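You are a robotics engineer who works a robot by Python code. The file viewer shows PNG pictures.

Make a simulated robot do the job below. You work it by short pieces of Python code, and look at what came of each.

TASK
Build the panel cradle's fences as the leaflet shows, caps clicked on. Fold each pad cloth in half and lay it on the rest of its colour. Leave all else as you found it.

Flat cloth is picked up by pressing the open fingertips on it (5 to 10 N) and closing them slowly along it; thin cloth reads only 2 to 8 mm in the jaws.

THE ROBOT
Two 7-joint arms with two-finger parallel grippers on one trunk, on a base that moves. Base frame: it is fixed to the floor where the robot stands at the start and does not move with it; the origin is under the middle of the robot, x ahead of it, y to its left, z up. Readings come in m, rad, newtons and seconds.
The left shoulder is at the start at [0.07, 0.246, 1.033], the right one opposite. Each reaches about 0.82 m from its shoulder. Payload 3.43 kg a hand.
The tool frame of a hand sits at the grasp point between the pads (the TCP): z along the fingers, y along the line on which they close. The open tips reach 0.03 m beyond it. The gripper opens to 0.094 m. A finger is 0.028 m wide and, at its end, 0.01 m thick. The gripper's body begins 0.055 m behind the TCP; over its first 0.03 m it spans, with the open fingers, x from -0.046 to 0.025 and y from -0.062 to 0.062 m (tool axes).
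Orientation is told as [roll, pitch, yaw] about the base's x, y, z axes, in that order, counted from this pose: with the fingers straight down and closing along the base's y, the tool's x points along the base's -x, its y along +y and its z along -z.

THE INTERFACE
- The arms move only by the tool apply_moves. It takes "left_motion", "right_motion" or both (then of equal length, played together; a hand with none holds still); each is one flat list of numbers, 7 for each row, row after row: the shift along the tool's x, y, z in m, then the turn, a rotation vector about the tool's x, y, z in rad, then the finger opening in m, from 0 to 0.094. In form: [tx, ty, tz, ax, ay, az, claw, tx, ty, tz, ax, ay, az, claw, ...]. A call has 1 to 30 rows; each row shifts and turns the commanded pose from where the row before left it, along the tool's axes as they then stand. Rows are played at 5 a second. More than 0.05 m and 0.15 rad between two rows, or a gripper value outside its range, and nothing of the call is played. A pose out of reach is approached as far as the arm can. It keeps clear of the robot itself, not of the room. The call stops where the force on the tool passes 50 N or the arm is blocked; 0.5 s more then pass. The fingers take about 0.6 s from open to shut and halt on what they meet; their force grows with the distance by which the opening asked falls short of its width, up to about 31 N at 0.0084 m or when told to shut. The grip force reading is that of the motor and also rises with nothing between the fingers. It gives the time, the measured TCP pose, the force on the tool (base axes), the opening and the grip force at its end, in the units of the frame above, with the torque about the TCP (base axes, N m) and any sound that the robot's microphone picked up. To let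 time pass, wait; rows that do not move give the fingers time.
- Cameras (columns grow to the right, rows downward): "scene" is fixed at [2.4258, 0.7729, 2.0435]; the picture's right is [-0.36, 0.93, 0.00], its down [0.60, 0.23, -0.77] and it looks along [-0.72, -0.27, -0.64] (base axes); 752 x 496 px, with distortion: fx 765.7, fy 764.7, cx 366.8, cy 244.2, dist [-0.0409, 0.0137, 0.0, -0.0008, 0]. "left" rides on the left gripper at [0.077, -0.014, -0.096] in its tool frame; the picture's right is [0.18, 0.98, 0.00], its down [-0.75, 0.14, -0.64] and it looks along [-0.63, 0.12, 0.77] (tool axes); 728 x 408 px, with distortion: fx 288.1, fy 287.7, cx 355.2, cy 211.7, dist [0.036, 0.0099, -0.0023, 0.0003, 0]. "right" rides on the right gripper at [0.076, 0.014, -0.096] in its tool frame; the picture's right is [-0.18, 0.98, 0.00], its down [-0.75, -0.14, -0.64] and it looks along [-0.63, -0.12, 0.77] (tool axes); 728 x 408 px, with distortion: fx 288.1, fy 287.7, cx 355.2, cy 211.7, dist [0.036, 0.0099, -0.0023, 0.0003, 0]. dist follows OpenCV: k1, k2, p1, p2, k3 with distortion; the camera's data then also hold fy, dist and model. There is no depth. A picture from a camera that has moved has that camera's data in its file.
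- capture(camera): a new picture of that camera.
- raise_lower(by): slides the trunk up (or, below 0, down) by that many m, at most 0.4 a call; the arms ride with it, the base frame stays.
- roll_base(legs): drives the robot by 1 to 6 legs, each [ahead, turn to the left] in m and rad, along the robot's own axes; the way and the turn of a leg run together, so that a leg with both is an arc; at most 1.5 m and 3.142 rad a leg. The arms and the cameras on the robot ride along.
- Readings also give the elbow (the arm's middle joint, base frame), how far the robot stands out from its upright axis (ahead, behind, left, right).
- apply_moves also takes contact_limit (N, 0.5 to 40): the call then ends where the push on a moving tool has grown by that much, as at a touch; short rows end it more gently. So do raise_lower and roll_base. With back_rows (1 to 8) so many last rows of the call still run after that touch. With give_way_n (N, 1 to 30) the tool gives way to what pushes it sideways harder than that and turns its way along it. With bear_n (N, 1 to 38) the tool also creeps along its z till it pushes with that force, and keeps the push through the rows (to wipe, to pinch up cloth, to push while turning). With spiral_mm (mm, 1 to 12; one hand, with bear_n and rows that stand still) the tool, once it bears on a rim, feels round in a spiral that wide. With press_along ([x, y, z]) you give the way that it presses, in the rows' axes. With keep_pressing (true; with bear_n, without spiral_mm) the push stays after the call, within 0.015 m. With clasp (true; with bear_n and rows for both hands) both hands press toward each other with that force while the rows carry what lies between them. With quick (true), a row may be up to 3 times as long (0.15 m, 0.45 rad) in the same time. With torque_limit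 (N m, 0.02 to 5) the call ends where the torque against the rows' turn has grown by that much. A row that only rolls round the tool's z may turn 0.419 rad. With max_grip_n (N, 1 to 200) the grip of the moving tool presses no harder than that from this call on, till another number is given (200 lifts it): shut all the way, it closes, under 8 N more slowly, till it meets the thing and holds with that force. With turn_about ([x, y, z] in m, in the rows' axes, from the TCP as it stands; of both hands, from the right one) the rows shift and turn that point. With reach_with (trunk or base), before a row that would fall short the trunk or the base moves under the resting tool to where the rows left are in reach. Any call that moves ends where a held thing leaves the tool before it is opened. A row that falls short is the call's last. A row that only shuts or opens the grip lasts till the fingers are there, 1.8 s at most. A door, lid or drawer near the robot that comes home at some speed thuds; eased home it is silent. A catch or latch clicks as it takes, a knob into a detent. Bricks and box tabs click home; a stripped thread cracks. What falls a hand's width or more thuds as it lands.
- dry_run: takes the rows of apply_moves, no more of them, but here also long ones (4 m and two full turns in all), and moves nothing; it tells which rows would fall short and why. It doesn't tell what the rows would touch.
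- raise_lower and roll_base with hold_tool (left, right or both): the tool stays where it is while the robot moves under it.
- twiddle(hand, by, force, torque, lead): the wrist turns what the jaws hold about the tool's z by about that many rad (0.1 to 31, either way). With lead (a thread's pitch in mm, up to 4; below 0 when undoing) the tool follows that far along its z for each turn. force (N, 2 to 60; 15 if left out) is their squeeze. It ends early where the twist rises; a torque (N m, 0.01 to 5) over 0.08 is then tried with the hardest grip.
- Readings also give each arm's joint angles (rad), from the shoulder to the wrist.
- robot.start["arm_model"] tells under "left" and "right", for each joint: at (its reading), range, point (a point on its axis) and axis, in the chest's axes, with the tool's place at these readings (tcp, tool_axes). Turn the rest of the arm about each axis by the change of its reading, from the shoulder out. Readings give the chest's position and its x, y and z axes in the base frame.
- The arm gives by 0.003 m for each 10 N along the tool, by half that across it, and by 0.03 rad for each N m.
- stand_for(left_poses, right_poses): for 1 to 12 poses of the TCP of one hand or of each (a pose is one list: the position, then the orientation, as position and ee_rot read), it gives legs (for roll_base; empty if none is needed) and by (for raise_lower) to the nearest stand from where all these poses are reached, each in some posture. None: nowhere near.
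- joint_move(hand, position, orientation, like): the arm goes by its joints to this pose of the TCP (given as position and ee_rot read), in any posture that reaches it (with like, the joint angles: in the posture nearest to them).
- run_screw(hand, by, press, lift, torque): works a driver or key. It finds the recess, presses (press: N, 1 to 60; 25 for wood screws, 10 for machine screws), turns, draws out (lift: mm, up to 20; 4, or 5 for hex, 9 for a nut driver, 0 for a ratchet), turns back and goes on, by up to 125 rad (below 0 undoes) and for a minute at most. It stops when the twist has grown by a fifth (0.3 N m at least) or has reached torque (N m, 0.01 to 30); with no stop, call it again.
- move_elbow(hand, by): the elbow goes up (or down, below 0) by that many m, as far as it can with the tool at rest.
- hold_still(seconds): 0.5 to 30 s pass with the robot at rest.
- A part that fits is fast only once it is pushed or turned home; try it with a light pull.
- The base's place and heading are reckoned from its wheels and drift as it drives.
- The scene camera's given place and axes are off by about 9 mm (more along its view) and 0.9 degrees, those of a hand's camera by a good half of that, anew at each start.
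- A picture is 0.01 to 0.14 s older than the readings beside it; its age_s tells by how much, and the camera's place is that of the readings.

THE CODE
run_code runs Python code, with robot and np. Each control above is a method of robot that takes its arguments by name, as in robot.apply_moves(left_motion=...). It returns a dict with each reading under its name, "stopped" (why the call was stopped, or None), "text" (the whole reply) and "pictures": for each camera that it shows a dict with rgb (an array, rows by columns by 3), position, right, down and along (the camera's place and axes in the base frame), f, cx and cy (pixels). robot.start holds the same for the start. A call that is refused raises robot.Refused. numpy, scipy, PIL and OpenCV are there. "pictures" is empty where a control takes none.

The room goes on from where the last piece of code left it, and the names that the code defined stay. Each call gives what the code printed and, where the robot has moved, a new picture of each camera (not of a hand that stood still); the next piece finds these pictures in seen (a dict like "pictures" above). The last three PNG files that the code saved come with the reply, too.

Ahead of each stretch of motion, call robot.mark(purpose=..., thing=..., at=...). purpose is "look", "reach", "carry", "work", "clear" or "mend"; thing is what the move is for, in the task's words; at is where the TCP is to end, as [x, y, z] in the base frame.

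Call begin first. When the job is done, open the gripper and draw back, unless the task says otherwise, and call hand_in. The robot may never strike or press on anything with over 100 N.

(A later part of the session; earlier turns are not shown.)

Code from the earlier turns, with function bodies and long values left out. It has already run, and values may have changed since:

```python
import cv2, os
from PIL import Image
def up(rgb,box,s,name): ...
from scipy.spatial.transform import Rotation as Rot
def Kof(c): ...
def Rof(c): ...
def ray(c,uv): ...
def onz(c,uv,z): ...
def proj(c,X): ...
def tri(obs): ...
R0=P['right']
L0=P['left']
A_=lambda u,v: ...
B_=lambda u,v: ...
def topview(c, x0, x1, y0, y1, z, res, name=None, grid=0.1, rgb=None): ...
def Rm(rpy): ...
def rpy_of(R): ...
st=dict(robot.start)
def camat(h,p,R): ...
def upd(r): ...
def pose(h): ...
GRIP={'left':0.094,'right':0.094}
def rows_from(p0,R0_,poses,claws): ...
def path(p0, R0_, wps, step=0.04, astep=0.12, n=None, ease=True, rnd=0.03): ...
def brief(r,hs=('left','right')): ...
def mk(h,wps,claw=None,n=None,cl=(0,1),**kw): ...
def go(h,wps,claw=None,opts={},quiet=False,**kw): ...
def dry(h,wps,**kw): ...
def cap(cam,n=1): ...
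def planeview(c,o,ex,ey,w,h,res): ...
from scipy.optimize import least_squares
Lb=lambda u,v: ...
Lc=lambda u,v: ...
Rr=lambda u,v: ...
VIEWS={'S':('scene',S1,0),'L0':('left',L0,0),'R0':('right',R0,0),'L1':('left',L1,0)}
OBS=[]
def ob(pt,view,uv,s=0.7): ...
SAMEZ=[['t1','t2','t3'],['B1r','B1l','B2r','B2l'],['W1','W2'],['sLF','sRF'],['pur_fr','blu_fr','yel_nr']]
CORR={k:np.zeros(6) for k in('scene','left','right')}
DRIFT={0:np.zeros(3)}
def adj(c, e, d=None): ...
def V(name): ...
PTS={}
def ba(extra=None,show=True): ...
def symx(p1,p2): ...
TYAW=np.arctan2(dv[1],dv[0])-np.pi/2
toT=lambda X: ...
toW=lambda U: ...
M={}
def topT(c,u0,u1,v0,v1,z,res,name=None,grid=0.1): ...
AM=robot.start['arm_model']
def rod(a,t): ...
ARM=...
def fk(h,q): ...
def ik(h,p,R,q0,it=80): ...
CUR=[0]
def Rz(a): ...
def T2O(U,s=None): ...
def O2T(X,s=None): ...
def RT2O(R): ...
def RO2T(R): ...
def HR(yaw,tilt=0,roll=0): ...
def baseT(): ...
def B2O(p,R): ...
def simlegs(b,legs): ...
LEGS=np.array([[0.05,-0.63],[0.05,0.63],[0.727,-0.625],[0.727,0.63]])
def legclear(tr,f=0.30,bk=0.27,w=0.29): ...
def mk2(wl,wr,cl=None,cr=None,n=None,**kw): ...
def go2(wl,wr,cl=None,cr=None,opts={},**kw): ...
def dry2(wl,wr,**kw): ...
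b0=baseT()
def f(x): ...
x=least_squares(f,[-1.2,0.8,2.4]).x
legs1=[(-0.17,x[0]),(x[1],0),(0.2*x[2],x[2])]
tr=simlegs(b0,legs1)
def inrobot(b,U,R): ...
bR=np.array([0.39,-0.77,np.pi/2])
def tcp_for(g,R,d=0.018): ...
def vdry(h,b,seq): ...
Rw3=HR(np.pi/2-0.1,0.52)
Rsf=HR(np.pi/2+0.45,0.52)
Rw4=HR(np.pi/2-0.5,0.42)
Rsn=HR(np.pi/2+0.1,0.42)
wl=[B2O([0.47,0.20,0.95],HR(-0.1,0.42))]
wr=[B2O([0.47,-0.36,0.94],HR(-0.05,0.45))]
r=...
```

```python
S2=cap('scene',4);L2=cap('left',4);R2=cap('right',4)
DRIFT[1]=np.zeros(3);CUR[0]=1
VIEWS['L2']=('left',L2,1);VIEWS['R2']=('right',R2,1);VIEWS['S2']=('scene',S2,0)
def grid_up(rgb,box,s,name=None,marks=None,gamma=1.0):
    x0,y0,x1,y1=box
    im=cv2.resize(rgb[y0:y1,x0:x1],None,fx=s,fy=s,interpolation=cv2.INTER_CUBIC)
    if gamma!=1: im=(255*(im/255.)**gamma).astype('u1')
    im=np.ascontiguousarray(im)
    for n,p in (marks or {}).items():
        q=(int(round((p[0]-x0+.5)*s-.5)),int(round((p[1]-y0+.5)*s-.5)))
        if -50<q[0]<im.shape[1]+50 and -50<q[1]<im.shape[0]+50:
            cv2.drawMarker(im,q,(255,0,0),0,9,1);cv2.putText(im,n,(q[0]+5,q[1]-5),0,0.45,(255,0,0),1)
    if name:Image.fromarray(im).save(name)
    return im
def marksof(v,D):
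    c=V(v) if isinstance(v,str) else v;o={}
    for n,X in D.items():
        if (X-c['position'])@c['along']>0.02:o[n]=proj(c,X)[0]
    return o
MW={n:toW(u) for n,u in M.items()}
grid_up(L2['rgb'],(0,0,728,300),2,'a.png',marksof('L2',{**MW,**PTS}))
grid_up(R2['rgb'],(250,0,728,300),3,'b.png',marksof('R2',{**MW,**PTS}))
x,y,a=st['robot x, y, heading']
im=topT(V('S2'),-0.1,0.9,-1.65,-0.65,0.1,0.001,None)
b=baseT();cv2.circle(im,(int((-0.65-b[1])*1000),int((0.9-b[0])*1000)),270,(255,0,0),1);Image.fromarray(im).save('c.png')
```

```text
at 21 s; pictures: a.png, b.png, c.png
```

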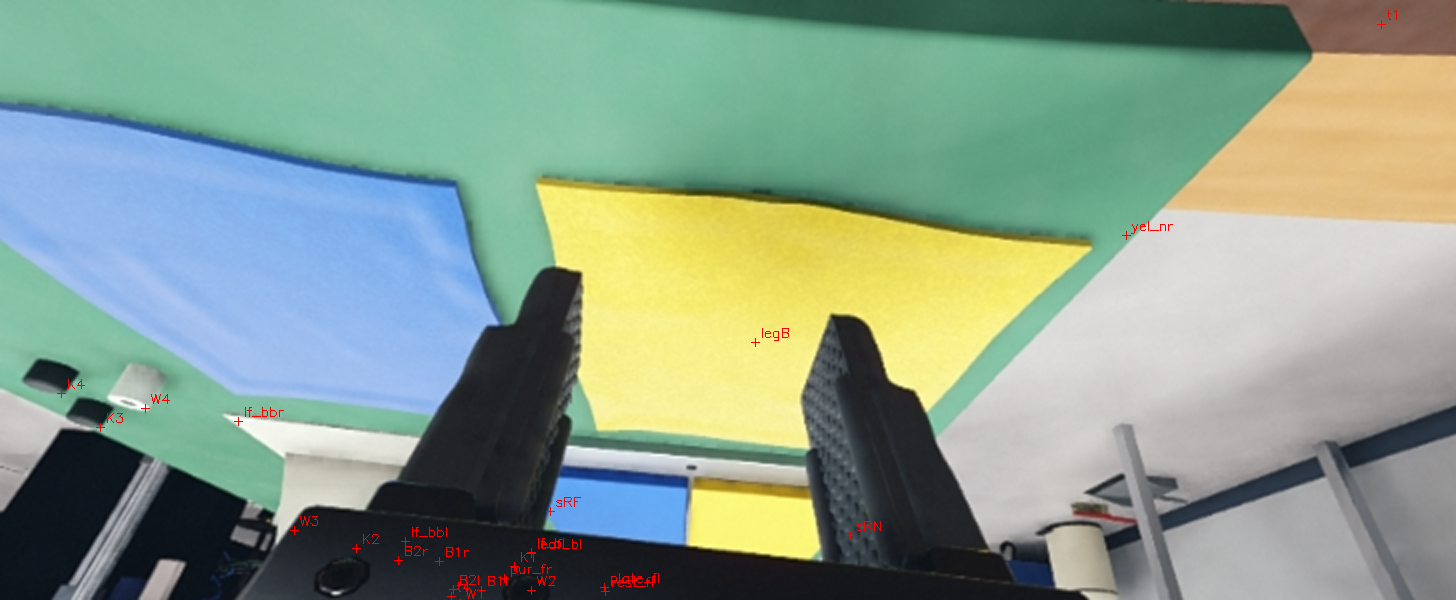

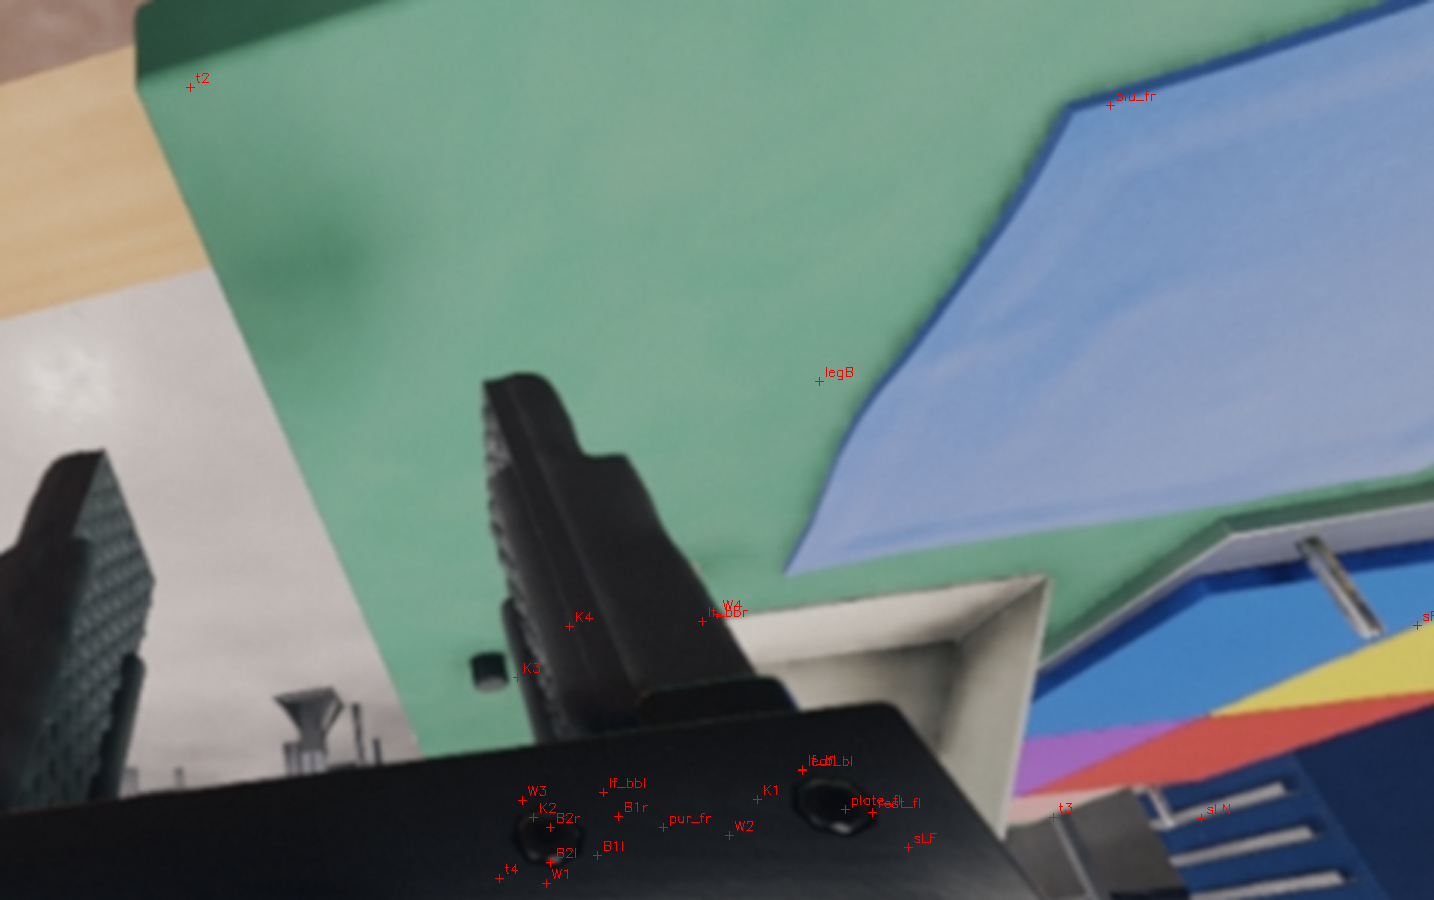

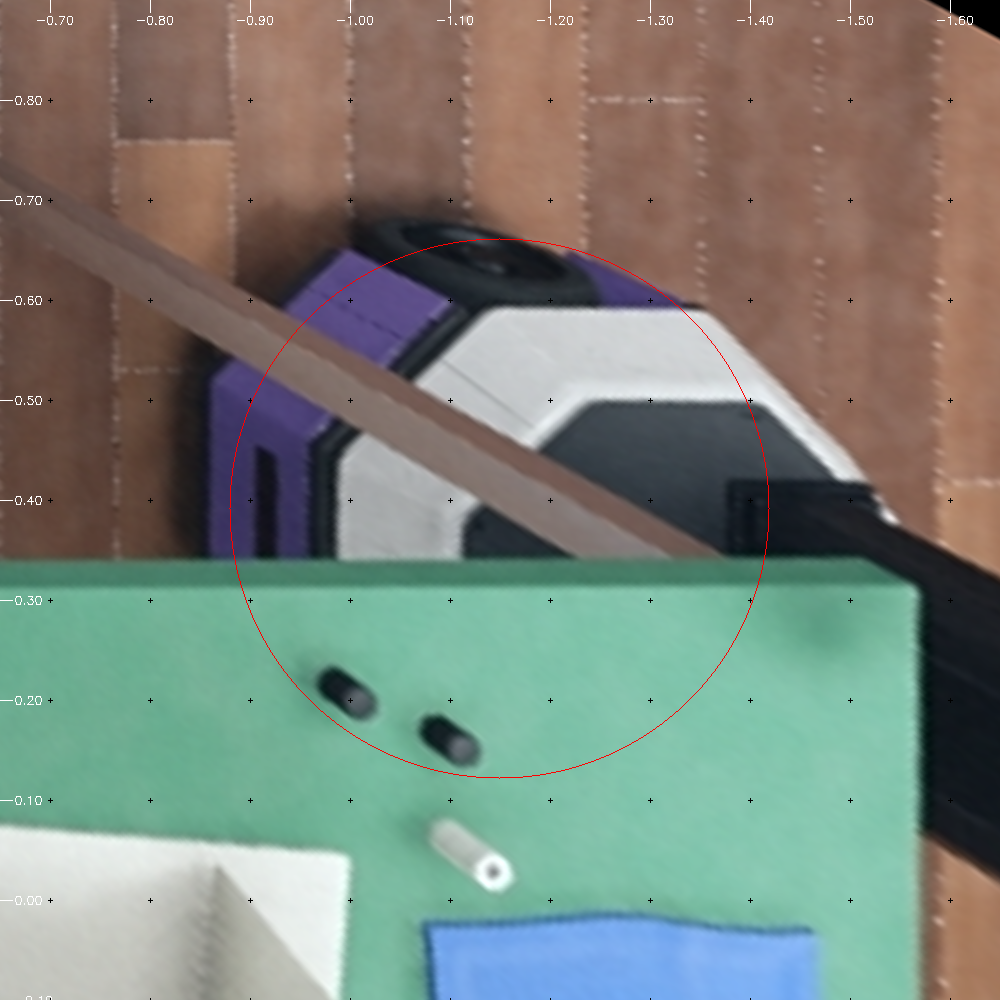

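```python
def Z(x0,y0,s): return lambda u,v:(x0+(u+.5)/s-.5,y0+(v+.5)/s-.5)
a=Z(0,0,2);b=Z(250,0,3)
for n,p in dict(t1=(1311,55),yel_nr=(1091,247),W4=(129,402),K4=(48,381),K3=(90,415),lf_bbr=(223,414),yel_fr=(537,183),blu_fl=(240,393),scR=(692,467)).items():ob(n,'L2',a(*p),1.0)
for n,p in dict(t2=(137,86),blu_fr=(1071,108),blu_fl=(786,574),K3=(491,680),sRF=(1372,632)).items():ob(n,'R2',b(*p),1.0)
for n,p in dict(blu_fl=(582,534),yel_fr=(643,233),scR=(1000,324),K3=(463,665),K4=(431,601),W4=(501,535),lf_bbr=(585,600)).items():ob(n,'S',A_(*p))
SAMEZ[2].append('W4');SAMEZ[4]+=['yel_fr','blu_fl'];SAMEZ.append(['K1','K2','K3','K4']);SAMEZ.append(['scR','plate_fl'])
ba();print(baseT())
for n in PTS:print(n,toT(PTS[n]))
```

```text
cost 14.402063634317422 {'scene': array([-0.0001, -0.0008, -0.0047, -0.0075,  0.0053,  0.0031]), 'left': array([ 0.0001, -0.002 , -0.0063,  0.0006, -0.0015,  0.0057]), 'right': array([-0.0006,  0.0007, -0.0028, -0.0017,  0.0026,  0.0076])} {0: array([0., 0., 0.]), 1: array([-0.0159, -0.0071,  0.0124])}
B1l [1.3421 0.6822 0.8077] [('S', [-0.2, 0.0]), ('L1', [0.2, 0.0])]
B1r [1.2413 0.4434 0.8077] [('S', [-0.2, 0.0]), ('L1', [0.2, -0.1])]
B2l [1.4057 0.6723 0.8076] [('S', [-0.1, -0.1]), ('L1', [0.1, 0.2])]
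B2r [1.3144 0.4298 0.8077] [('S', [-0.0, 0.0]), ('L1', [0.0, -0.0])]
K1 [1.1062 0.462  0.8115] [('S', [-0.1, 0.9]), ('L1', [-0.2, -0.7])]
K3 [ 1.148  -0.0614  0.8112] [('L2', [-0.9, 1.5]), ('R2', [0.4, -0.4]), ('S', [0.3, 0.1])]
K4 [ 1.0965 -0.113   0.8112] [('L2', [-0.2, 0.5]), ('S', [0.1, -0.2])]
W1 [1.4438 0.7478 0.8238] [('S', [-0.2, -0.0]), ('L1', [0.2, 0.3])]
W2 [1.1614 0.5991 0.8238] [('S', [0.1, 0.0]), ('L1', [-0.1, -0.0])]
W4 [ 1.0329 -0.0947  0.8238] [('L2', [0.2, -0.1]), ('S', [-0.2, 0.1])]
blu_fl [ 0.9861 -0.0594  0.8007] [('L2', [-0.3, 0.2]), ('R2', [0.1, -0.2]), ('S', [0.2, 0.1])]
blu_fr [ 0.8963 -0.2915  0.8007] [('S', [-0.5, -0.6]), ('L1', [0.0, -0.7]), ('R2', [-0.1, 0.2])]
leaf_bl [1.0553 0.4315 0.7994] [('S', [0.6, 0.2]), ('L1', [-0.3, 0.0])]
lf_bbr [ 1.0478 -0.0287  0.7986] [('L2', [0.4, 0.2]), ('S', [-0.5, 0.0])]
plate_fl [1.0411 0.652  0.8081] [('S', [0.5, -0.4]), ('L1', [-0.1, 0.1])]
pur_fr [1.2329 0.6063 0.8006] [('S', [-0.2, -0.5]), ('L1', [0.2, 0.7])]
rest_fl [1.0166 0.6148 0.8214] [('S', [0.3, -0.0]), ('L1', [-0.1, -0.0])]
sLF [0.9974 0.6472 0.8594] [('S', [0.1, 0.2]), ('L1', [-0.1, -0.2])]
sRF [0.7805 0.0719 0.8593] [('S', [0.0, -0.5]), ('L1', [0.2, -0.2]), ('R0', [-0.6, 1.2]), ('R2', [0.1, 0.4])]
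scR [0.6585 0.1182 0.8082] [('L2', [0.2, -0.5]), ('S', [0.0, 0.3])]
t1 [ 0.3454 -0.161   0.7944] [('S', [0.4, 0.1]), ('R0', [-0.0, 0.2]), ('L2', [0.3, 0.2])]
t2 [ 1.0734 -0.433   0.7945] [('S', [0.3, -0.0]), ('L1', [0.4, -0.1]), ('R2', [-0.1, -0.2])]
t3 [0.827  1.1074 0.7944] [('S', [0.1, -0.1]), ('L0', [-0.1, 0.0])]
yel_fr [ 0.6259 -0.1888  0.8007] [('L2', [0.3, 0.1]), ('S', [-0.5, 0.2])]
yel_nr [ 0.3913 -0.093   0.8008] [('S', [-0.3, 0.4]), ('R0', [0.0, -0.2]), ('L2', [-0.6, -0.5])]
[ 0.3853 -1.1521  1.5624]
B1l [0.6328 0.4628 0.8077]
B1r [0.6229 0.2038 0.8077]
B2l [0.6958 0.4759 0.8076]
B2r [0.6961 0.2168 0.8077]
K1 [0.4899 0.1734 0.8115]
W1 [0.7048 0.5601 0.8238]
W2 [0.4932 0.3212 0.8238]
blu_fr [ 0.5597 -0.6056  0.8007]
leaf_bl [0.453  0.127  0.7994]
plate_fl [0.3619 0.3282 0.8081]
pur_fr [0.5574 0.3532 0.8006]
rest_fl [0.3521 0.2848 0.8214]
sLF [0.3227 0.3083 0.8594]
sRF [ 0.323  -0.3066  0.8593]
t1 [-0.0019 -0.6781  0.7944]
t2 [ 0.7753 -0.6754  0.7945]
t3 [0.0008 0.6787 0.7944]
yel_nr [ 0.0171 -0.5983  0.8008]
K3 [ 0.7139 -0.3015  0.8112]
K4 [ 0.6839 -0.3679  0.8112]
W4 [ 0.6179 -0.3733  0.8238]
blu_fl [ 0.5617 -0.3568  0.8007]
lf_bbr [ 0.6085 -0.3062  0.7986]
scR [ 0.1925 -0.3064  0.8082]
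yel_fr [ 0.2704 -0.6051  0.8007]
at 21 s; pictures: none, as the robot has not moved
```

```python
robot.mark(purpose='reach',thing='spacer',at=list(T2O([0.75,-0.31,0.94])))
r=upd(robot.roll_base(legs=[[0.37,0.008]]));brief(r);print(st['robot x, y, heading'],baseT(),st['chest position'])
```

```text
t 23.6 stopped: None
  left [0.6589 0.1124 0.9499] [-0.005 -0.417  1.1  ] F [0.9, 0.1, -0.5] T [0.04, 0.09, 0.06] open 0.0601 gf 0.1
  right [ 1.1802 -0.0908  0.9393] [ 0.    -0.447  1.148] F [-0.2, 0.8, -0.1] T [-0.14, -0.03, 0.01] open 0.0601 gf 0.1
[0.6783, -0.4014, 1.199] [ 0.3837 -0.7881  1.5724] [0.6766, -0.4019, 1.0332]
at 24 s; pictures: scene, right, left
```

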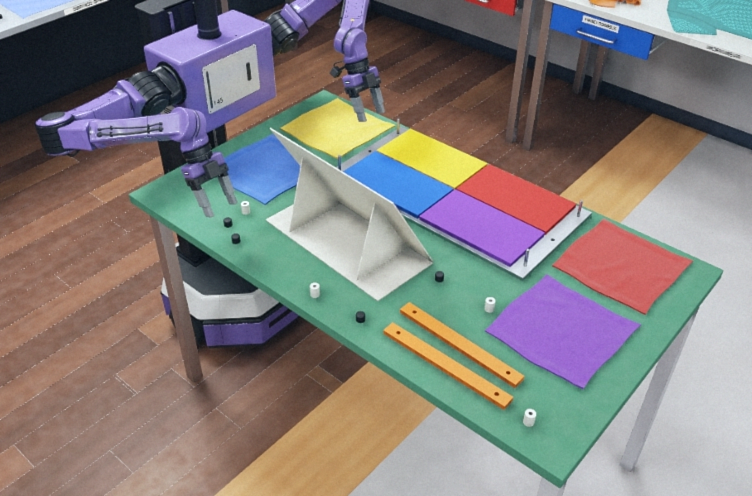

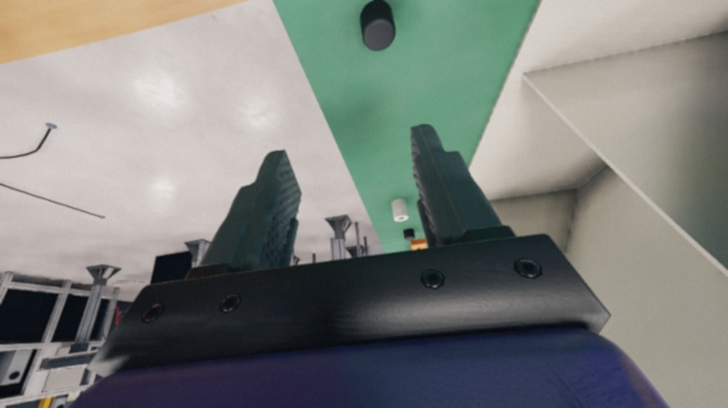

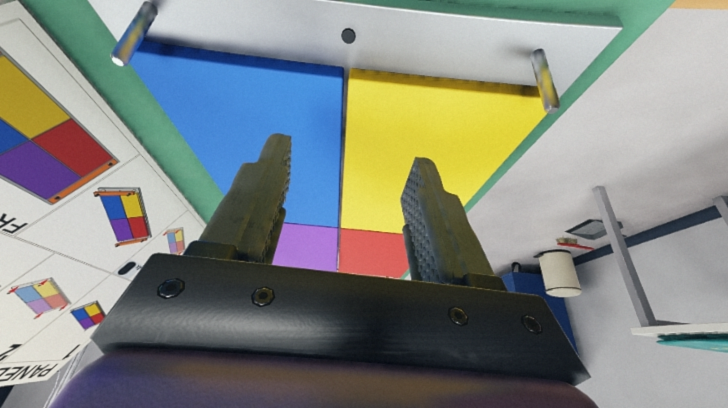

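```python
L3=cap('left',4);R3=cap('right',4)
DRIFT[2]=DRIFT[1].copy();CUR[0]=2
VIEWS['L3']=('left',L3,2);VIEWS['R3']=('right',R3,2)
def tiles(v,items,half=20,s=8,name='a.png',cols=4,gamma=1.0,mark=True):
    # items: name -> 3D point or pixel ; tiles with pixel ticks
    c=V(v) if isinstance(v,str) else v;ims=[]
    rgb=cv2.copyMakeBorder(c['rgb'],200,200,200,200,cv2.BORDER_CONSTANT)
    for n,X in items.items():
        p=proj(c,X)[0] if len(X)==3 else np.array(X,float)
        x0=int(np.clip(round(p[0])-half,-190,c['rgb'].shape[1]));y0=int(np.clip(round(p[1])-half,-190,c['rgb'].shape[0]))
        im=grid_up(rgb,(x0+200,y0+200,x0+200+2*half,y0+200+2*half),s,None,{'':p+200} if mark else None,gamma)
        stp=5 if half<=25 else 10
        for k in range(2*half):
            q=int((k+.5)*s)
            if (x0+k)%stp==0:
                cv2.line(im,(q,0),(q,6),(255,0,255),1)
                if (x0+k)%(2*stp)==0:cv2.putText(im,str(x0+k),(q-12,18),0,0.4,(255,0,255),1)
            if (y0+k)%stp==0:
                cv2.line(im,(0,q),(6,q),(255,0,255),1)
                if (y0+k)%(2*stp)==0:cv2.putText(im,str(y0+k),(8,q+4),0,0.4,(255,0,255),1)
        cv2.putText(im,'%s @%d,%d'%(n,x0,y0),(30,im.shape[0]-6),0,0.5,(255,0,0),1);ims.append(im)
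        TILE[(v if isinstance(v,str) else '',n)]=(x0-(len(ims)-1)%cols*2*half,y0-(len(ims)-1)//cols*2*half,s)
    while len(ims)%cols and len(ims)>cols:ims.append(ims[0]*0)
    im=np.vstack([np.hstack(ims[i:i+cols]) for i in range(0,len(ims),cols)])
    if name:Image.fromarray(im).save(name)
    return im
TILE={}
def obt(v,D,s=0.6):
    # D: name -> position in the mosaic picture
    for n,p in D.items():
        x0,y0,k=TILE[(v,n)];ob(n,v,Z(x0,y0,k)(*p),s)
tiles('L3',dict(sRF=PTS['sRF'],sRN=toW([0.065,-0.307,0.8593]),scR=PTS['scR'],plate_nr=(620,27),sRFb=(149,8),sRNb=(539,55),rest_mid=(340,227),rest_nr=(543,97)),name='a.png')
tiles('R3',dict(K3=PTS['K3'],W3=MW['W3'],K2=MW['K2']),name='b.png')
tiles('S',dict(sRN=toW([0.065,-0.307,0.8593]),sRF=PTS['sRF'],rest_mid=toW([0.192,0,0.8214]),W3=MW['W3'],K2=MW['K2'],sLN=MW['sLN'],sLF=PTS['sLF'],scL=toW([0.193,0.307,0.808])),half=14,s=12,name='c.png')
```

```text
at 24 s; pictures: a.png, b.png, c.png
```

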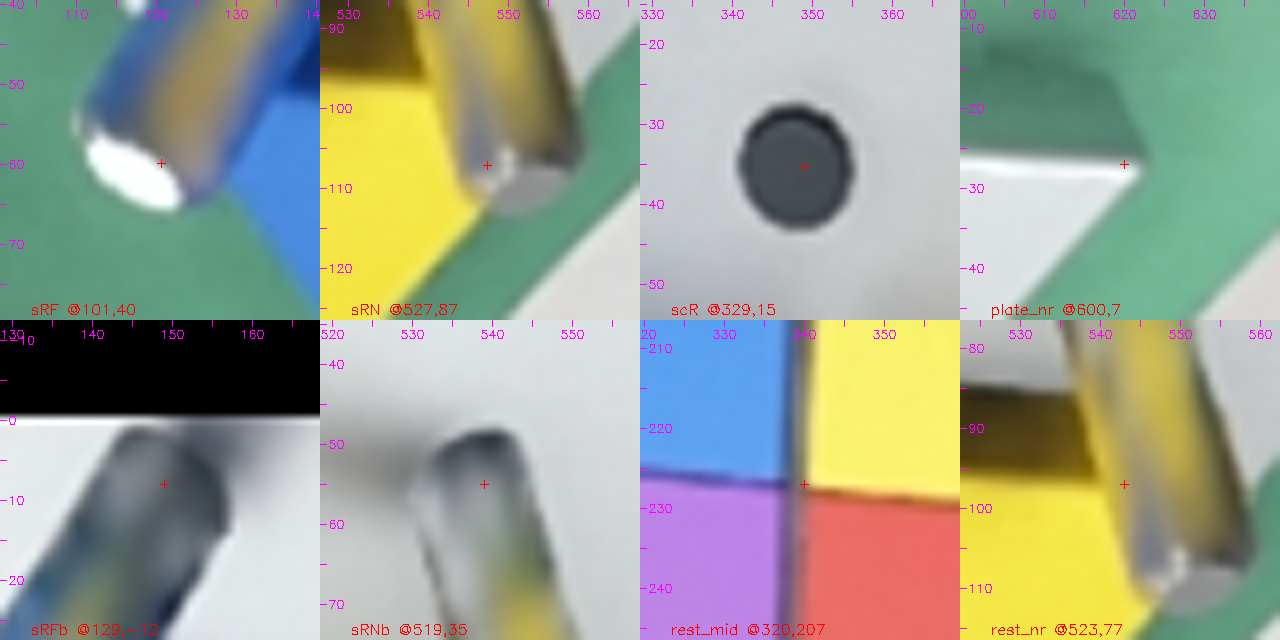

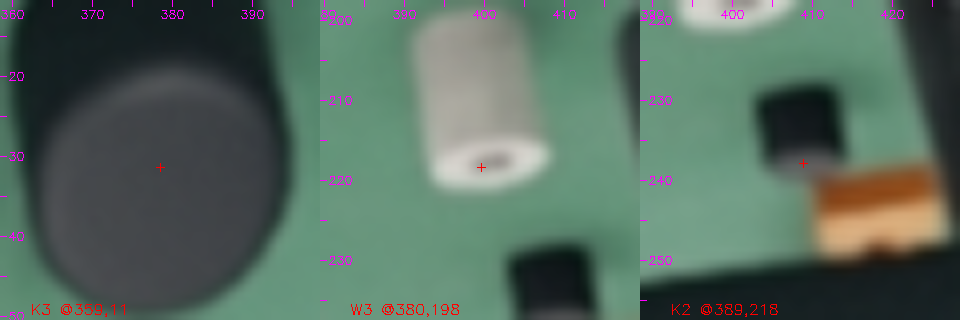

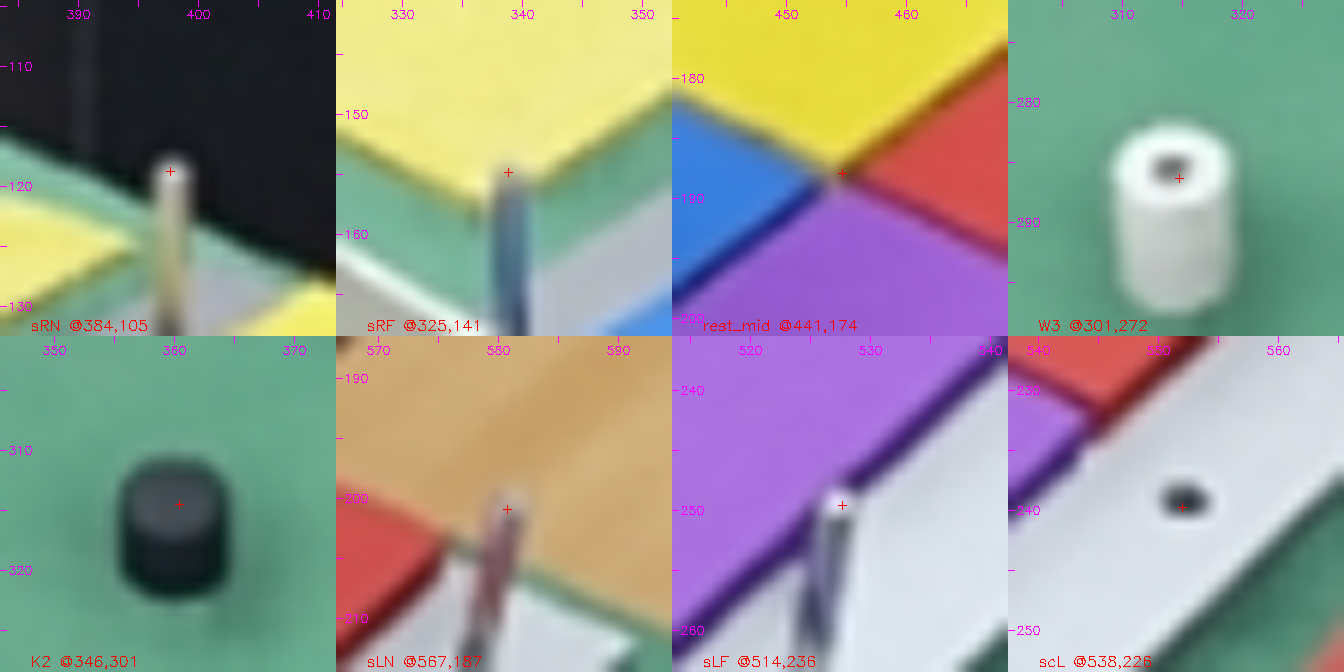

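```python
obt('L3',dict(sRF=(134,173),sRN=(529,189),scR=(796,172),rest_mid=(792,489),sRNb=(465,488),sRFb=(174,484)))
obt('R3',dict(K3=(160,189),W3=(491,162),K2=(805,164)))
OBS[:]=[o for o in OBS if not(o[1]=='S' and o[0] in('sRF','sLF'))]
obt('S',dict(sRN=(172,168),sRF=(509,172),rest_mid=(838,178),W3=(1172,168),K2=(174,498),sLN=(508,503),sLF=(839,499),scL=(1185,501)),0.4)
SAMEZ[2].append('W3');SAMEZ[3]+=['sRN','sLN'];SAMEZ.append(['rest_mid','rest_fl'])
def rigid():
    r=[]
    # cradle is a rectangle, its screws lie midway between the studs
    if all(n in PTS for n in('sRN','sRF','scR')): r+=list(((PTS['sRN']+PTS['sRF'])/2-PTS['scR'])[:2]/0.0003)
    if all(n in PTS for n in('sLN','sLF','scL')): r+=list(((PTS['sLN']+PTS['sLF'])/2-PTS['scL'])[:2]/0.0003)
    r+=list((DRIFT[2]-DRIFT[1])/np.array([.01,.01,.01]))
    return r
for n in('sRN','sLN','scL'):pass
ba(rigid,show=False);ba(rigid,show=False)
def rep(ns=None):
    print({k:v for k,v in CORR.items()},DRIFT[CUR[0]])
    for n in (ns or PTS):print(n,toT(PTS[n]),[(o[1],np.round(proj(V(o[1]),PTS[n])[0]-o[2],1).tolist()) for o in OBS if o[0]==n])
rep(['sRN','sRF','scR','W3','W4','K2','K3','rest_mid']);print(baseT())
def PT(n):return toT(PTS[n])
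def TP(U,R): return (T2O(U),RT2O(R))
def here(h):
    p,R=pose(h);return O2T(p),RO2T(R)
Rw3=HR(np.pi/2-0.06,0.55)
g=PT('W3')*[1,1,0]+[0,0,0.811]
pre=tcp_for(g,Rw3)+np.array([0,-0.035,0.045])
dry('right',[TP(pre,Rw3),TP(tcp_for(g,Rw3),Rw3)])
p,R=inrobot(baseT(),tcp_for(g,Rw3),Rw3);print(ik('right',p-[0,0,1.033],R,st['right_joint angles']))
print(proj(adj(camat('right',*TP(pre,Rw3)),CORR['right'],DRIFT[2]),[PTS['W3'],PTS['K2']]))
```

```text
{'scene': array([-0.001 , -0.0008, -0.0025, -0.0069,  0.0056,  0.0024]), 'left': array([ 0.0002, -0.0021, -0.0057, -0.0007, -0.0016,  0.0046]), 'right': array([-0.0008,  0.0017, -0.0019, -0.0006,  0.004 ,  0.0088])} [-0.0169 -0.0075  0.0115]
sRN [ 0.0616 -0.3073  0.8607] [('L3', [-0.1, -0.3]), ('S', [0.6, -0.3])]
sRF [ 0.3239 -0.307   0.8605] [('L1', [-0.2, 0.3]), ('R0', [-0.4, 1.9]), ('R2', [0.1, 0.3]), ('L3', [0.2, 0.1]), ('S', [-0.4, 0.1])]
scR [ 0.1928 -0.3071  0.8092] [('L2', [0.1, -0.4]), ('S', [-0.1, 0.3]), ('L3', [-0.0, -0.1])]
W3 [ 0.7215 -0.0153  0.8243] [('R3', [-0.2, 0.1]), ('S', [0.1, -0.2])]
W4 [ 0.6176 -0.3732  0.8244] [('L2', [0.2, -0.3]), ('S', [-0.2, 0.1])]
K2 [0.7129 0.1192 0.8129] [('R3', [0.1, -0.6]), ('S', [0.0, 0.2])]
K3 [ 0.7137 -0.3012  0.8126] [('L2', [-1.1, 1.7]), ('R2', [0.6, 0.1]), ('S', [0.3, -0.0]), ('R3', [0.0, -0.0])]
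rest_mid [ 0.1937 -0.0003  0.8224] [('L3', [-0.0, -0.1]), ('S', [0.0, -0.0])]
[ 0.3828 -0.7896  1.5715]
10 rows; right hand would fall short: row 10 (row 10: joint 7 at its end (1 is at the shoulder); short by 0.015 m and 0.0 rad; another posture of the arm reaches the last pose; with reach_with the robot looks for a place from which the rows are in reach)
(array([ 1.6982,  0.4942,  1.0331,  0.7455,  1.59  ,  0.9443, -2.982 ]), np.float64(0.029184919036748424), array([[ 0.0699, -0.1771,  0.0001],
       [ 0.0699, -0.2463,  0.0001],
       [ 0.1457, -0.2875,  0.0099],
       [ 0.3366, -0.3613,  0.019 ],
       [ 0.4467, -0.3697,  0.0069],
       [ 0.665 , -0.3323, -0.0448],
       [ 0.6938, -0.3341, -0.0917]]))
[[362.0694 158.0076]
 [392.8893 206.0095]]
at 24 s; pictures: scene
```

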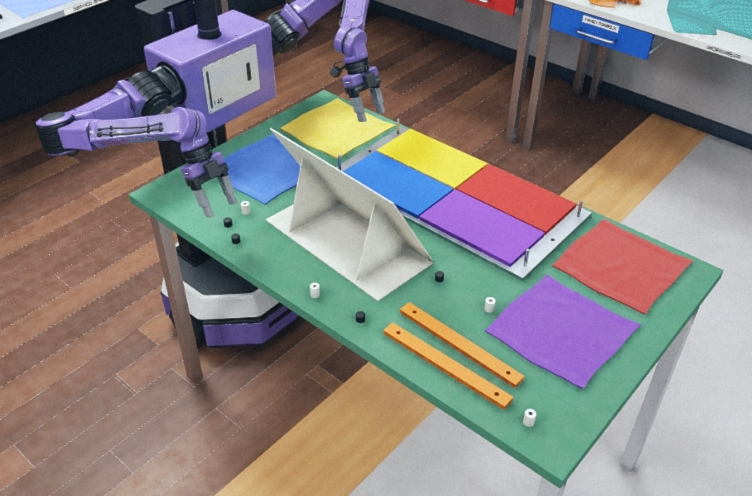

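```python
def strip(lst,box,s,name,gamma=0.6):
    ims=[]
    for c in lst:
        im=grid_up(c['rgb'],box,s,None,None,gamma)
        for k in range(box[0],box[2]):
            if k%20==0: q=int((k-box[0]+.5)*s);cv2.line(im,(q,0),(q,6),(255,0,255),1);cv2.putText(im,str(k),(q-12,18),0,0.4,(255,0,255),1)
        for k in range(box[1],box[3]):
            if k%20==0: q=int((k-box[1]+.5)*s);cv2.line(im,(0,q),(6,q),(255,0,255),1);cv2.putText(im,str(k),(8,q+4),0,0.4,(255,0,255),1)
        ims.append(im)
    Image.fromarray(np.vstack(ims)).save(name)
strip([L0,L3],(200,115,500,235),5,'a.png')
strip([R0,R3],(210,105,510,225),5,'b.png')
for h in('left','right'):
    c=adj(camat(h,np.zeros(3),np.eye(3)),CORR[h]);print(h,c['position'])
    for o in(0.047,0.03):print(proj(c,[[0.014,-o,0.03],[-0.014,-o,0.03],[0.014,o,0.03],[-0.014,o,0.03]]).round(1).tolist())
```

```text
left [ 0.0817 -0.0159 -0.0986]
[[264.5, 136.1], [265.6, 184.3], [451.6, 167.0], [432.3, 208.6]]
[[300.7, 142.3], [297.6, 189.0], [419.7, 162.0], [403.7, 204.5]]
right [ 0.0769  0.0136 -0.0978]
[[257.5, 160.3], [277.8, 203.5], [449.8, 125.6], [448.5, 176.2]]
[[290.2, 154.6], [307.0, 198.9], [412.5, 132.6], [415.7, 181.5]]
at 24 s; pictures: a.png, b.png
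```

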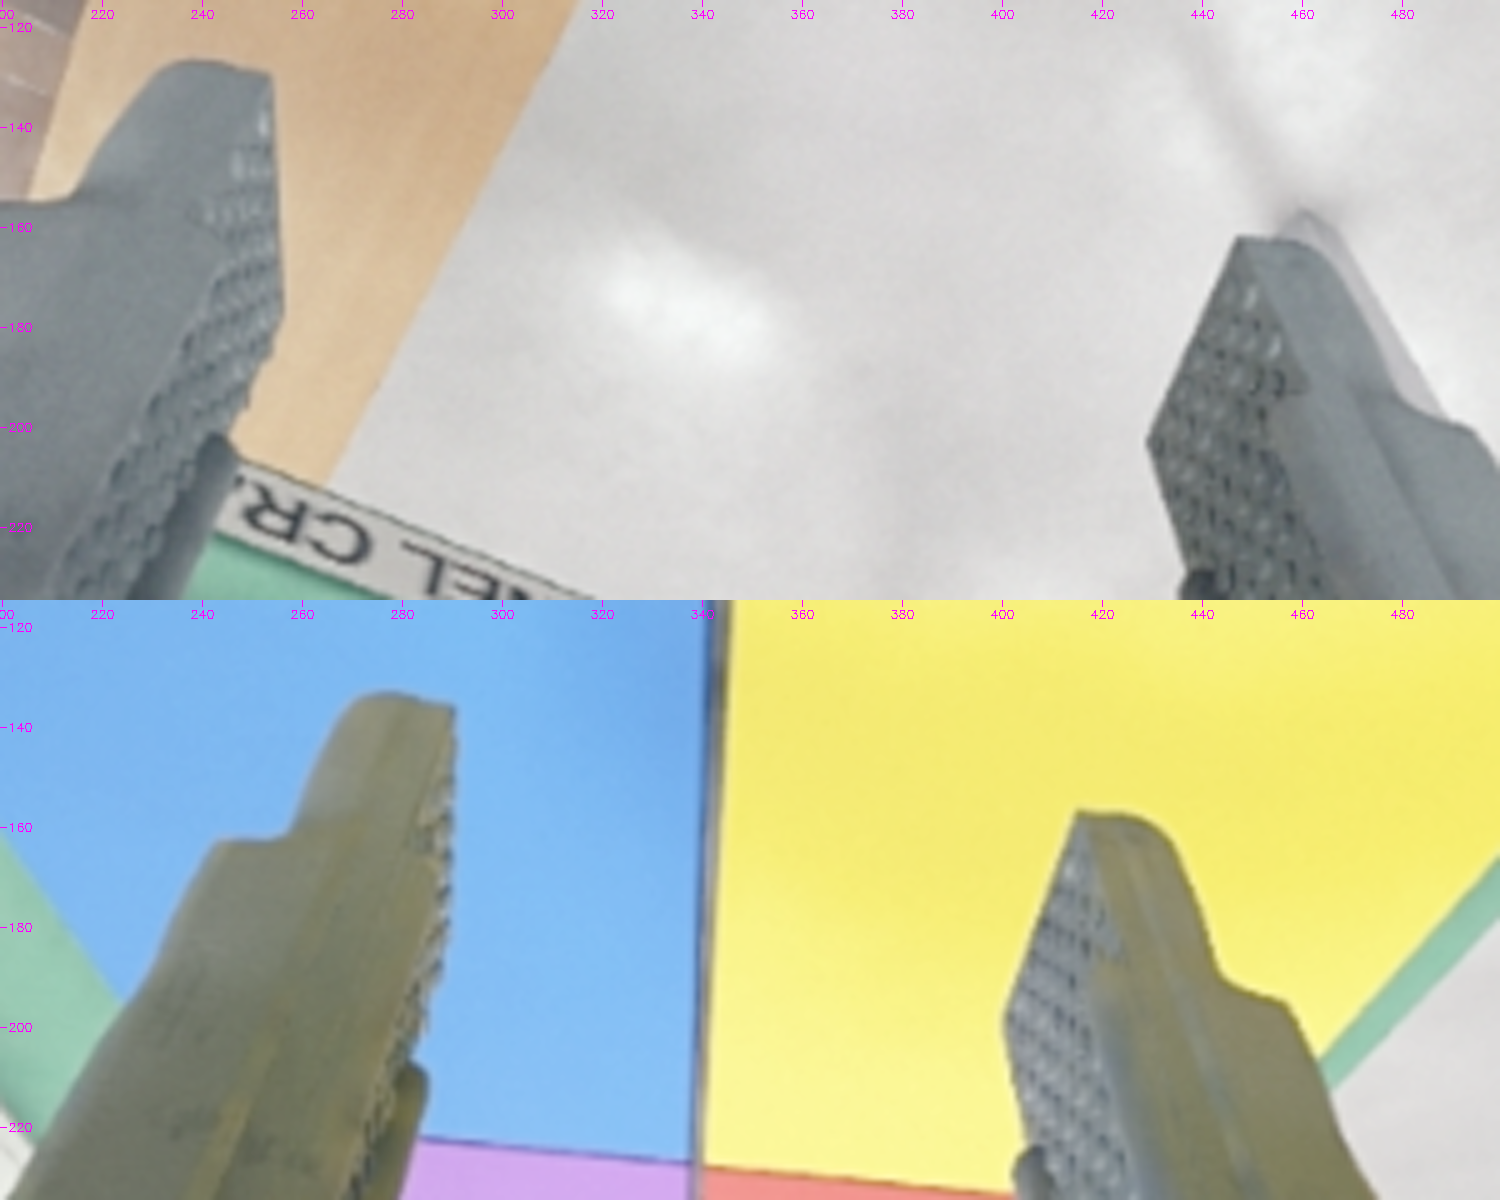

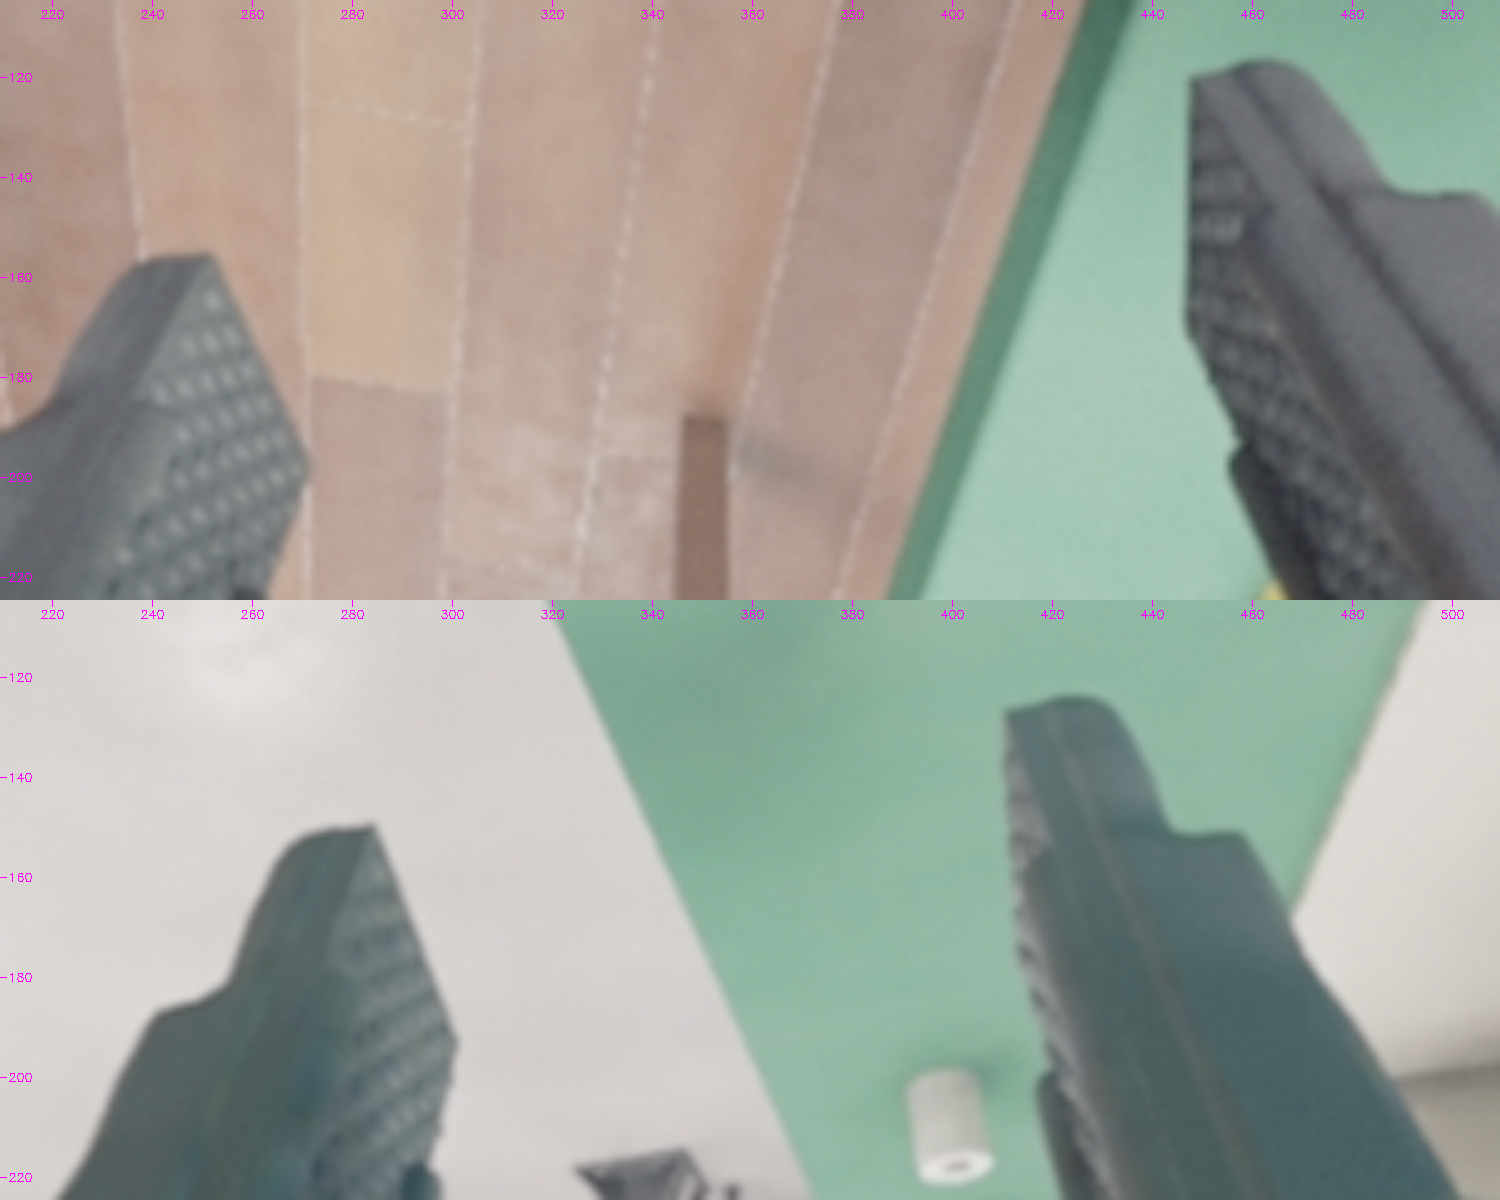

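```python
za=Z(200,115,5);zb=Z(210,105,5)
FING=[('left',0.0941,-1,1,za(272,74)),('left',0.0941,-1,-1,za(285,312)),('left',0.0941,1,1,za(1239,236)),('left',0.0941,1,-1,za(1146,441)),
('left',0.0601,-1,1,za(456,105)),('left',0.0601,1,1,za(1076,209)),('left',0.0601,1,-1,za(1003,418)),
('right',0.0941,-1,1,zb(211,253)),('right',0.0941,-1,-1,zb(311,467)),('right',0.0941,1,1,zb(1191,76)),('right',0.0941,1,-1,zb(1185,325)),
('right',0.0601,-1,1,zb(374,223)),('right',0.0601,-1,-1,zb(458,443)),('right',0.0601,1,1,zb(1004,110))]
# better hand-eye nominal: mean over the views' told poses
def toolcam(h): return adj(camat(h,np.zeros(3),np.eye(3)),CORR[h])
XP={'fw':np.array([0.014,0.0,0.03,0.0])}   # half width, extra gap, tip z, x offset
def fing():
    r=[];w,dl,zt,xo=XP['fw'];C={h:toolcam(h) for h in('left','right')}
    for h,o,sy,sx,uv in FING:r+=list((proj(C[h],[sx*w+xo,sy*(o/2+dl),zt])[0]-uv)/0.5)
    return r+list((XP['fw']-[0.014,0,0.03,0])/np.array([0.0005,0.0007,0.0005,0.0003]))
HELD=[]
def ba(show=False):
    names=sorted({o[0] for o in OBS if sum(1 for q in OBS if q[0]==o[0])>=2})
    stands=[s for s in DRIFT if s!=0];xk=list(XP)
    X0=[PTS[n] if n in PTS else tri([(V(o[1]),o[2]) for o in OBS if o[0]==n])[0] for n in names]
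    x0=np.concatenate([CORR['scene'],CORR['left'],CORR['right']]+[DRIFT[s] for s in stands]+X0+[XP[k] for k in xk])
    byv={}
    for o in OBS:
        if o[0] in names: byv.setdefault(o[1],[]).append(o)
    byv={v:([o[0] for o in l],np.array([o[2] for o in l]),np.array([o[3] for o in l])) for v,l in byv.items()}
    def setx(x):
        for i,k in enumerate(('scene','left','right')):CORR[k]=x[6*i:6*i+6].copy()
        j=18
        for s in stands:DRIFT[s]=x[j:j+3].copy();j+=3
        for n in names:PTS[n]=x[j:j+3].copy();j+=3
        for k in xk:m=len(XP[k]);XP[k]=x[j:j+m].copy();j+=m
    def f(x):
        setx(x);r=[]
        for v,(ns,uv,sg) in byv.items():
            c=V(v);X=np.array([PTS[n] for n in ns]);q=proj(c,X)
            if VIEWS[v][0]!='scene': sg=np.hypot(sg,288*0.0003/np.linalg.norm(X-c['position'],axis=1))
            r+=list(((q-uv)/sg[:,None]).ravel())
        r+=list(CORR['scene']/np.array([.005,.005,.009,.009,.009,.009]))
        for k in('left','right'):r+=list(CORR[k]/np.array([.003,.003,.004,.005,.005,.005]))
        for s in stands:r+=list(DRIFT[s]/np.array([.2,.2,.1]))
        for g in SAMEZ:
            g=[n for n in g if n in names]
            if len(g)>1: z=np.array([PTS[n][2] for n in g]);r+=list((z-z.mean())/0.0004)
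        r+=rigid()+fing()
        return np.array(r)
    s=least_squares(f,x0,loss='soft_l1',f_scale=2,x_scale=0.001,max_nfev=25);setx(s.x);print('cost',round(s.cost,1),XP)
ba();print(np.round(np.array(fing())*0.5,1));rep(['sRN','sRF','scR','W3','W4','K2','K3','rest_mid','t1'])
FL=Rz(np.pi)
def spin(R,a): return R@Rz(a)
Rw3=spin(HR(np.pi/2-0.06,0.55),np.pi)
g=PT('W3')*[1,1,0]+[0,0,0.817]
pre=tcp_for(g,Rw3,0.022)+np.array([0,-0.015,0.045])
p0,R0h=here('right')
mid=(p0+pre)/2+[0.02,0,0.01]
wp=[TP(mid,spin(HR(np.pi/2-0.06,0.5),np.pi/2)),TP(pre,Rw3)]
dry('right',wp+[TP(tcp_for(g,Rw3,0.022),Rw3)],astep=0.14)
p,R=inrobot(baseT(),tcp_for(g,Rw3,0.022),Rw3);q=np.array(st['right_joint angles']);q[6]+=3.14;print(ik('right',p-[0,0,1.033],R,q))
```

```text
cost 23.9 {'fw': array([0.0135, 0.0009, 0.03  , 0.0001])}
[ 0.2 -0.1 -0.1  0.2 -0.2 -0.2 -0.  -0.1  0.1  0.   0.3  0.  -0.2  0.3 -0.2  0.1  0.2 -0.2 -0.  -0.2  0.  -0.1 -0.1  0.4  0.  -0.   0.1  0.1 -0.5  0.6  0.
  0.1]
{'scene': array([-0.0011,  0.0005, -0.0127, -0.0072,  0.0059,  0.0024]), 'left': array([ 0.0036,  0.0009, -0.0044, -0.0015, -0.0018,  0.0047]), 'right': array([ 0.0012,  0.0047, -0.0016, -0.    ,  0.0049,  0.008 ])} [-0.0109 -0.0094  0.0118]
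sRN [ 0.064  -0.3044  0.8624] [('L3', [-0.2, -0.3]), ('S', [0.5, -0.3])]
sRF [ 0.3266 -0.304   0.8622] [('L1', [-0.2, 0.1]), ('R0', [-0.8, 2.5]), ('R2', [0.1, 0.3]), ('L3', [0.2, 0.1]), ('S', [-0.3, 0.0])]
scR [ 0.1953 -0.3041  0.8109] [('L2', [0.2, -0.5]), ('S', [-0.1, 0.3]), ('L3', [-0.1, -0.1])]
W3 [ 0.7259 -0.0115  0.8262] [('R3', [-0.2, 0.0]), ('S', [0.1, -0.1])]
W4 [ 0.6213 -0.3705  0.8262] [('L2', [0.2, -0.1]), ('S', [-0.2, 0.1])]
K2 [0.717  0.1233 0.8146] [('R3', [0.1, -0.7]), ('S', [0.0, 0.2])]
K3 [ 0.7184 -0.298   0.8142] [('L2', [-1.3, 1.8]), ('R2', [0.5, 0.2]), ('S', [0.2, 0.1]), ('R3', [0.1, 0.0])]
rest_mid [0.1962 0.0034 0.824 ] [('L3', [-0.1, -0.1]), ('S', [0.1, -0.1])]
t1 [ 0.001  -0.6754  0.7965] [('S', [0.4, 0.3]), ('R0', [-0.0, 0.2]), ('L2', [0.4, 0.2])]
25 rows; every row is in reach
(array([1.7311, 0.4768, 0.9768, 0.7377, 1.6523, 0.9451, 0.0493]), np.float64(2.95189375951407e-05), array([[ 0.0699, -0.1771,  0.0001],
       [ 0.0699, -0.2463,  0.0001],
       [ 0.1461, -0.2862,  0.0125],
       [ 0.3376, -0.3574,  0.0266],
       [ 0.4479, -0.3661,  0.0161],
       [ 0.6666, -0.3307, -0.0353],
       [ 0.6953, -0.3325, -0.0821]]))
at 24 s; pictures: scene
```

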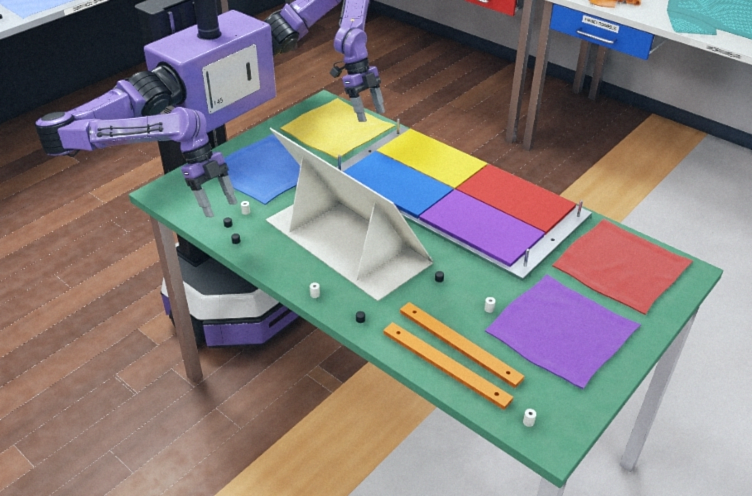

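```python
robot.mark(purpose='reach',thing='spacer',at=list(T2O(tcp_for(g,Rw3,0.022))))
r=go('right',wp,0.05,astep=0.14)
print(st['right_joint angles'],st['right_elbow'],st['chest position'])
def snap(h,name,n=3):
    VIEWS[name]=(h,cap(h,n),CUR[0]);return VIEWS[name][1]
snap('right','R4')
tiles('R4',dict(W3=PTS['W3'],K2=PTS['K2']),half=40,s=6,name='a.png')
```

```text
t 29.0 stopped: None
  right [1.2647 0.1748 0.8814] [ 0.     0.548 -2.007] F [-0.9, -0.2, 0.5] T [-0.05, -0.11, -0.01] open 0.0499 gf 0.0
  > right joints allow a turn about the tool's z of: [2.967, -2.967]
[1.798, 0.59, 1.112, 0.894, 1.44, 1.077, 0.091] [1.151, -0.241, 1.078] [0.6762, -0.4024, 1.0332]
at 29 s; pictures: scene, right, a.png
```

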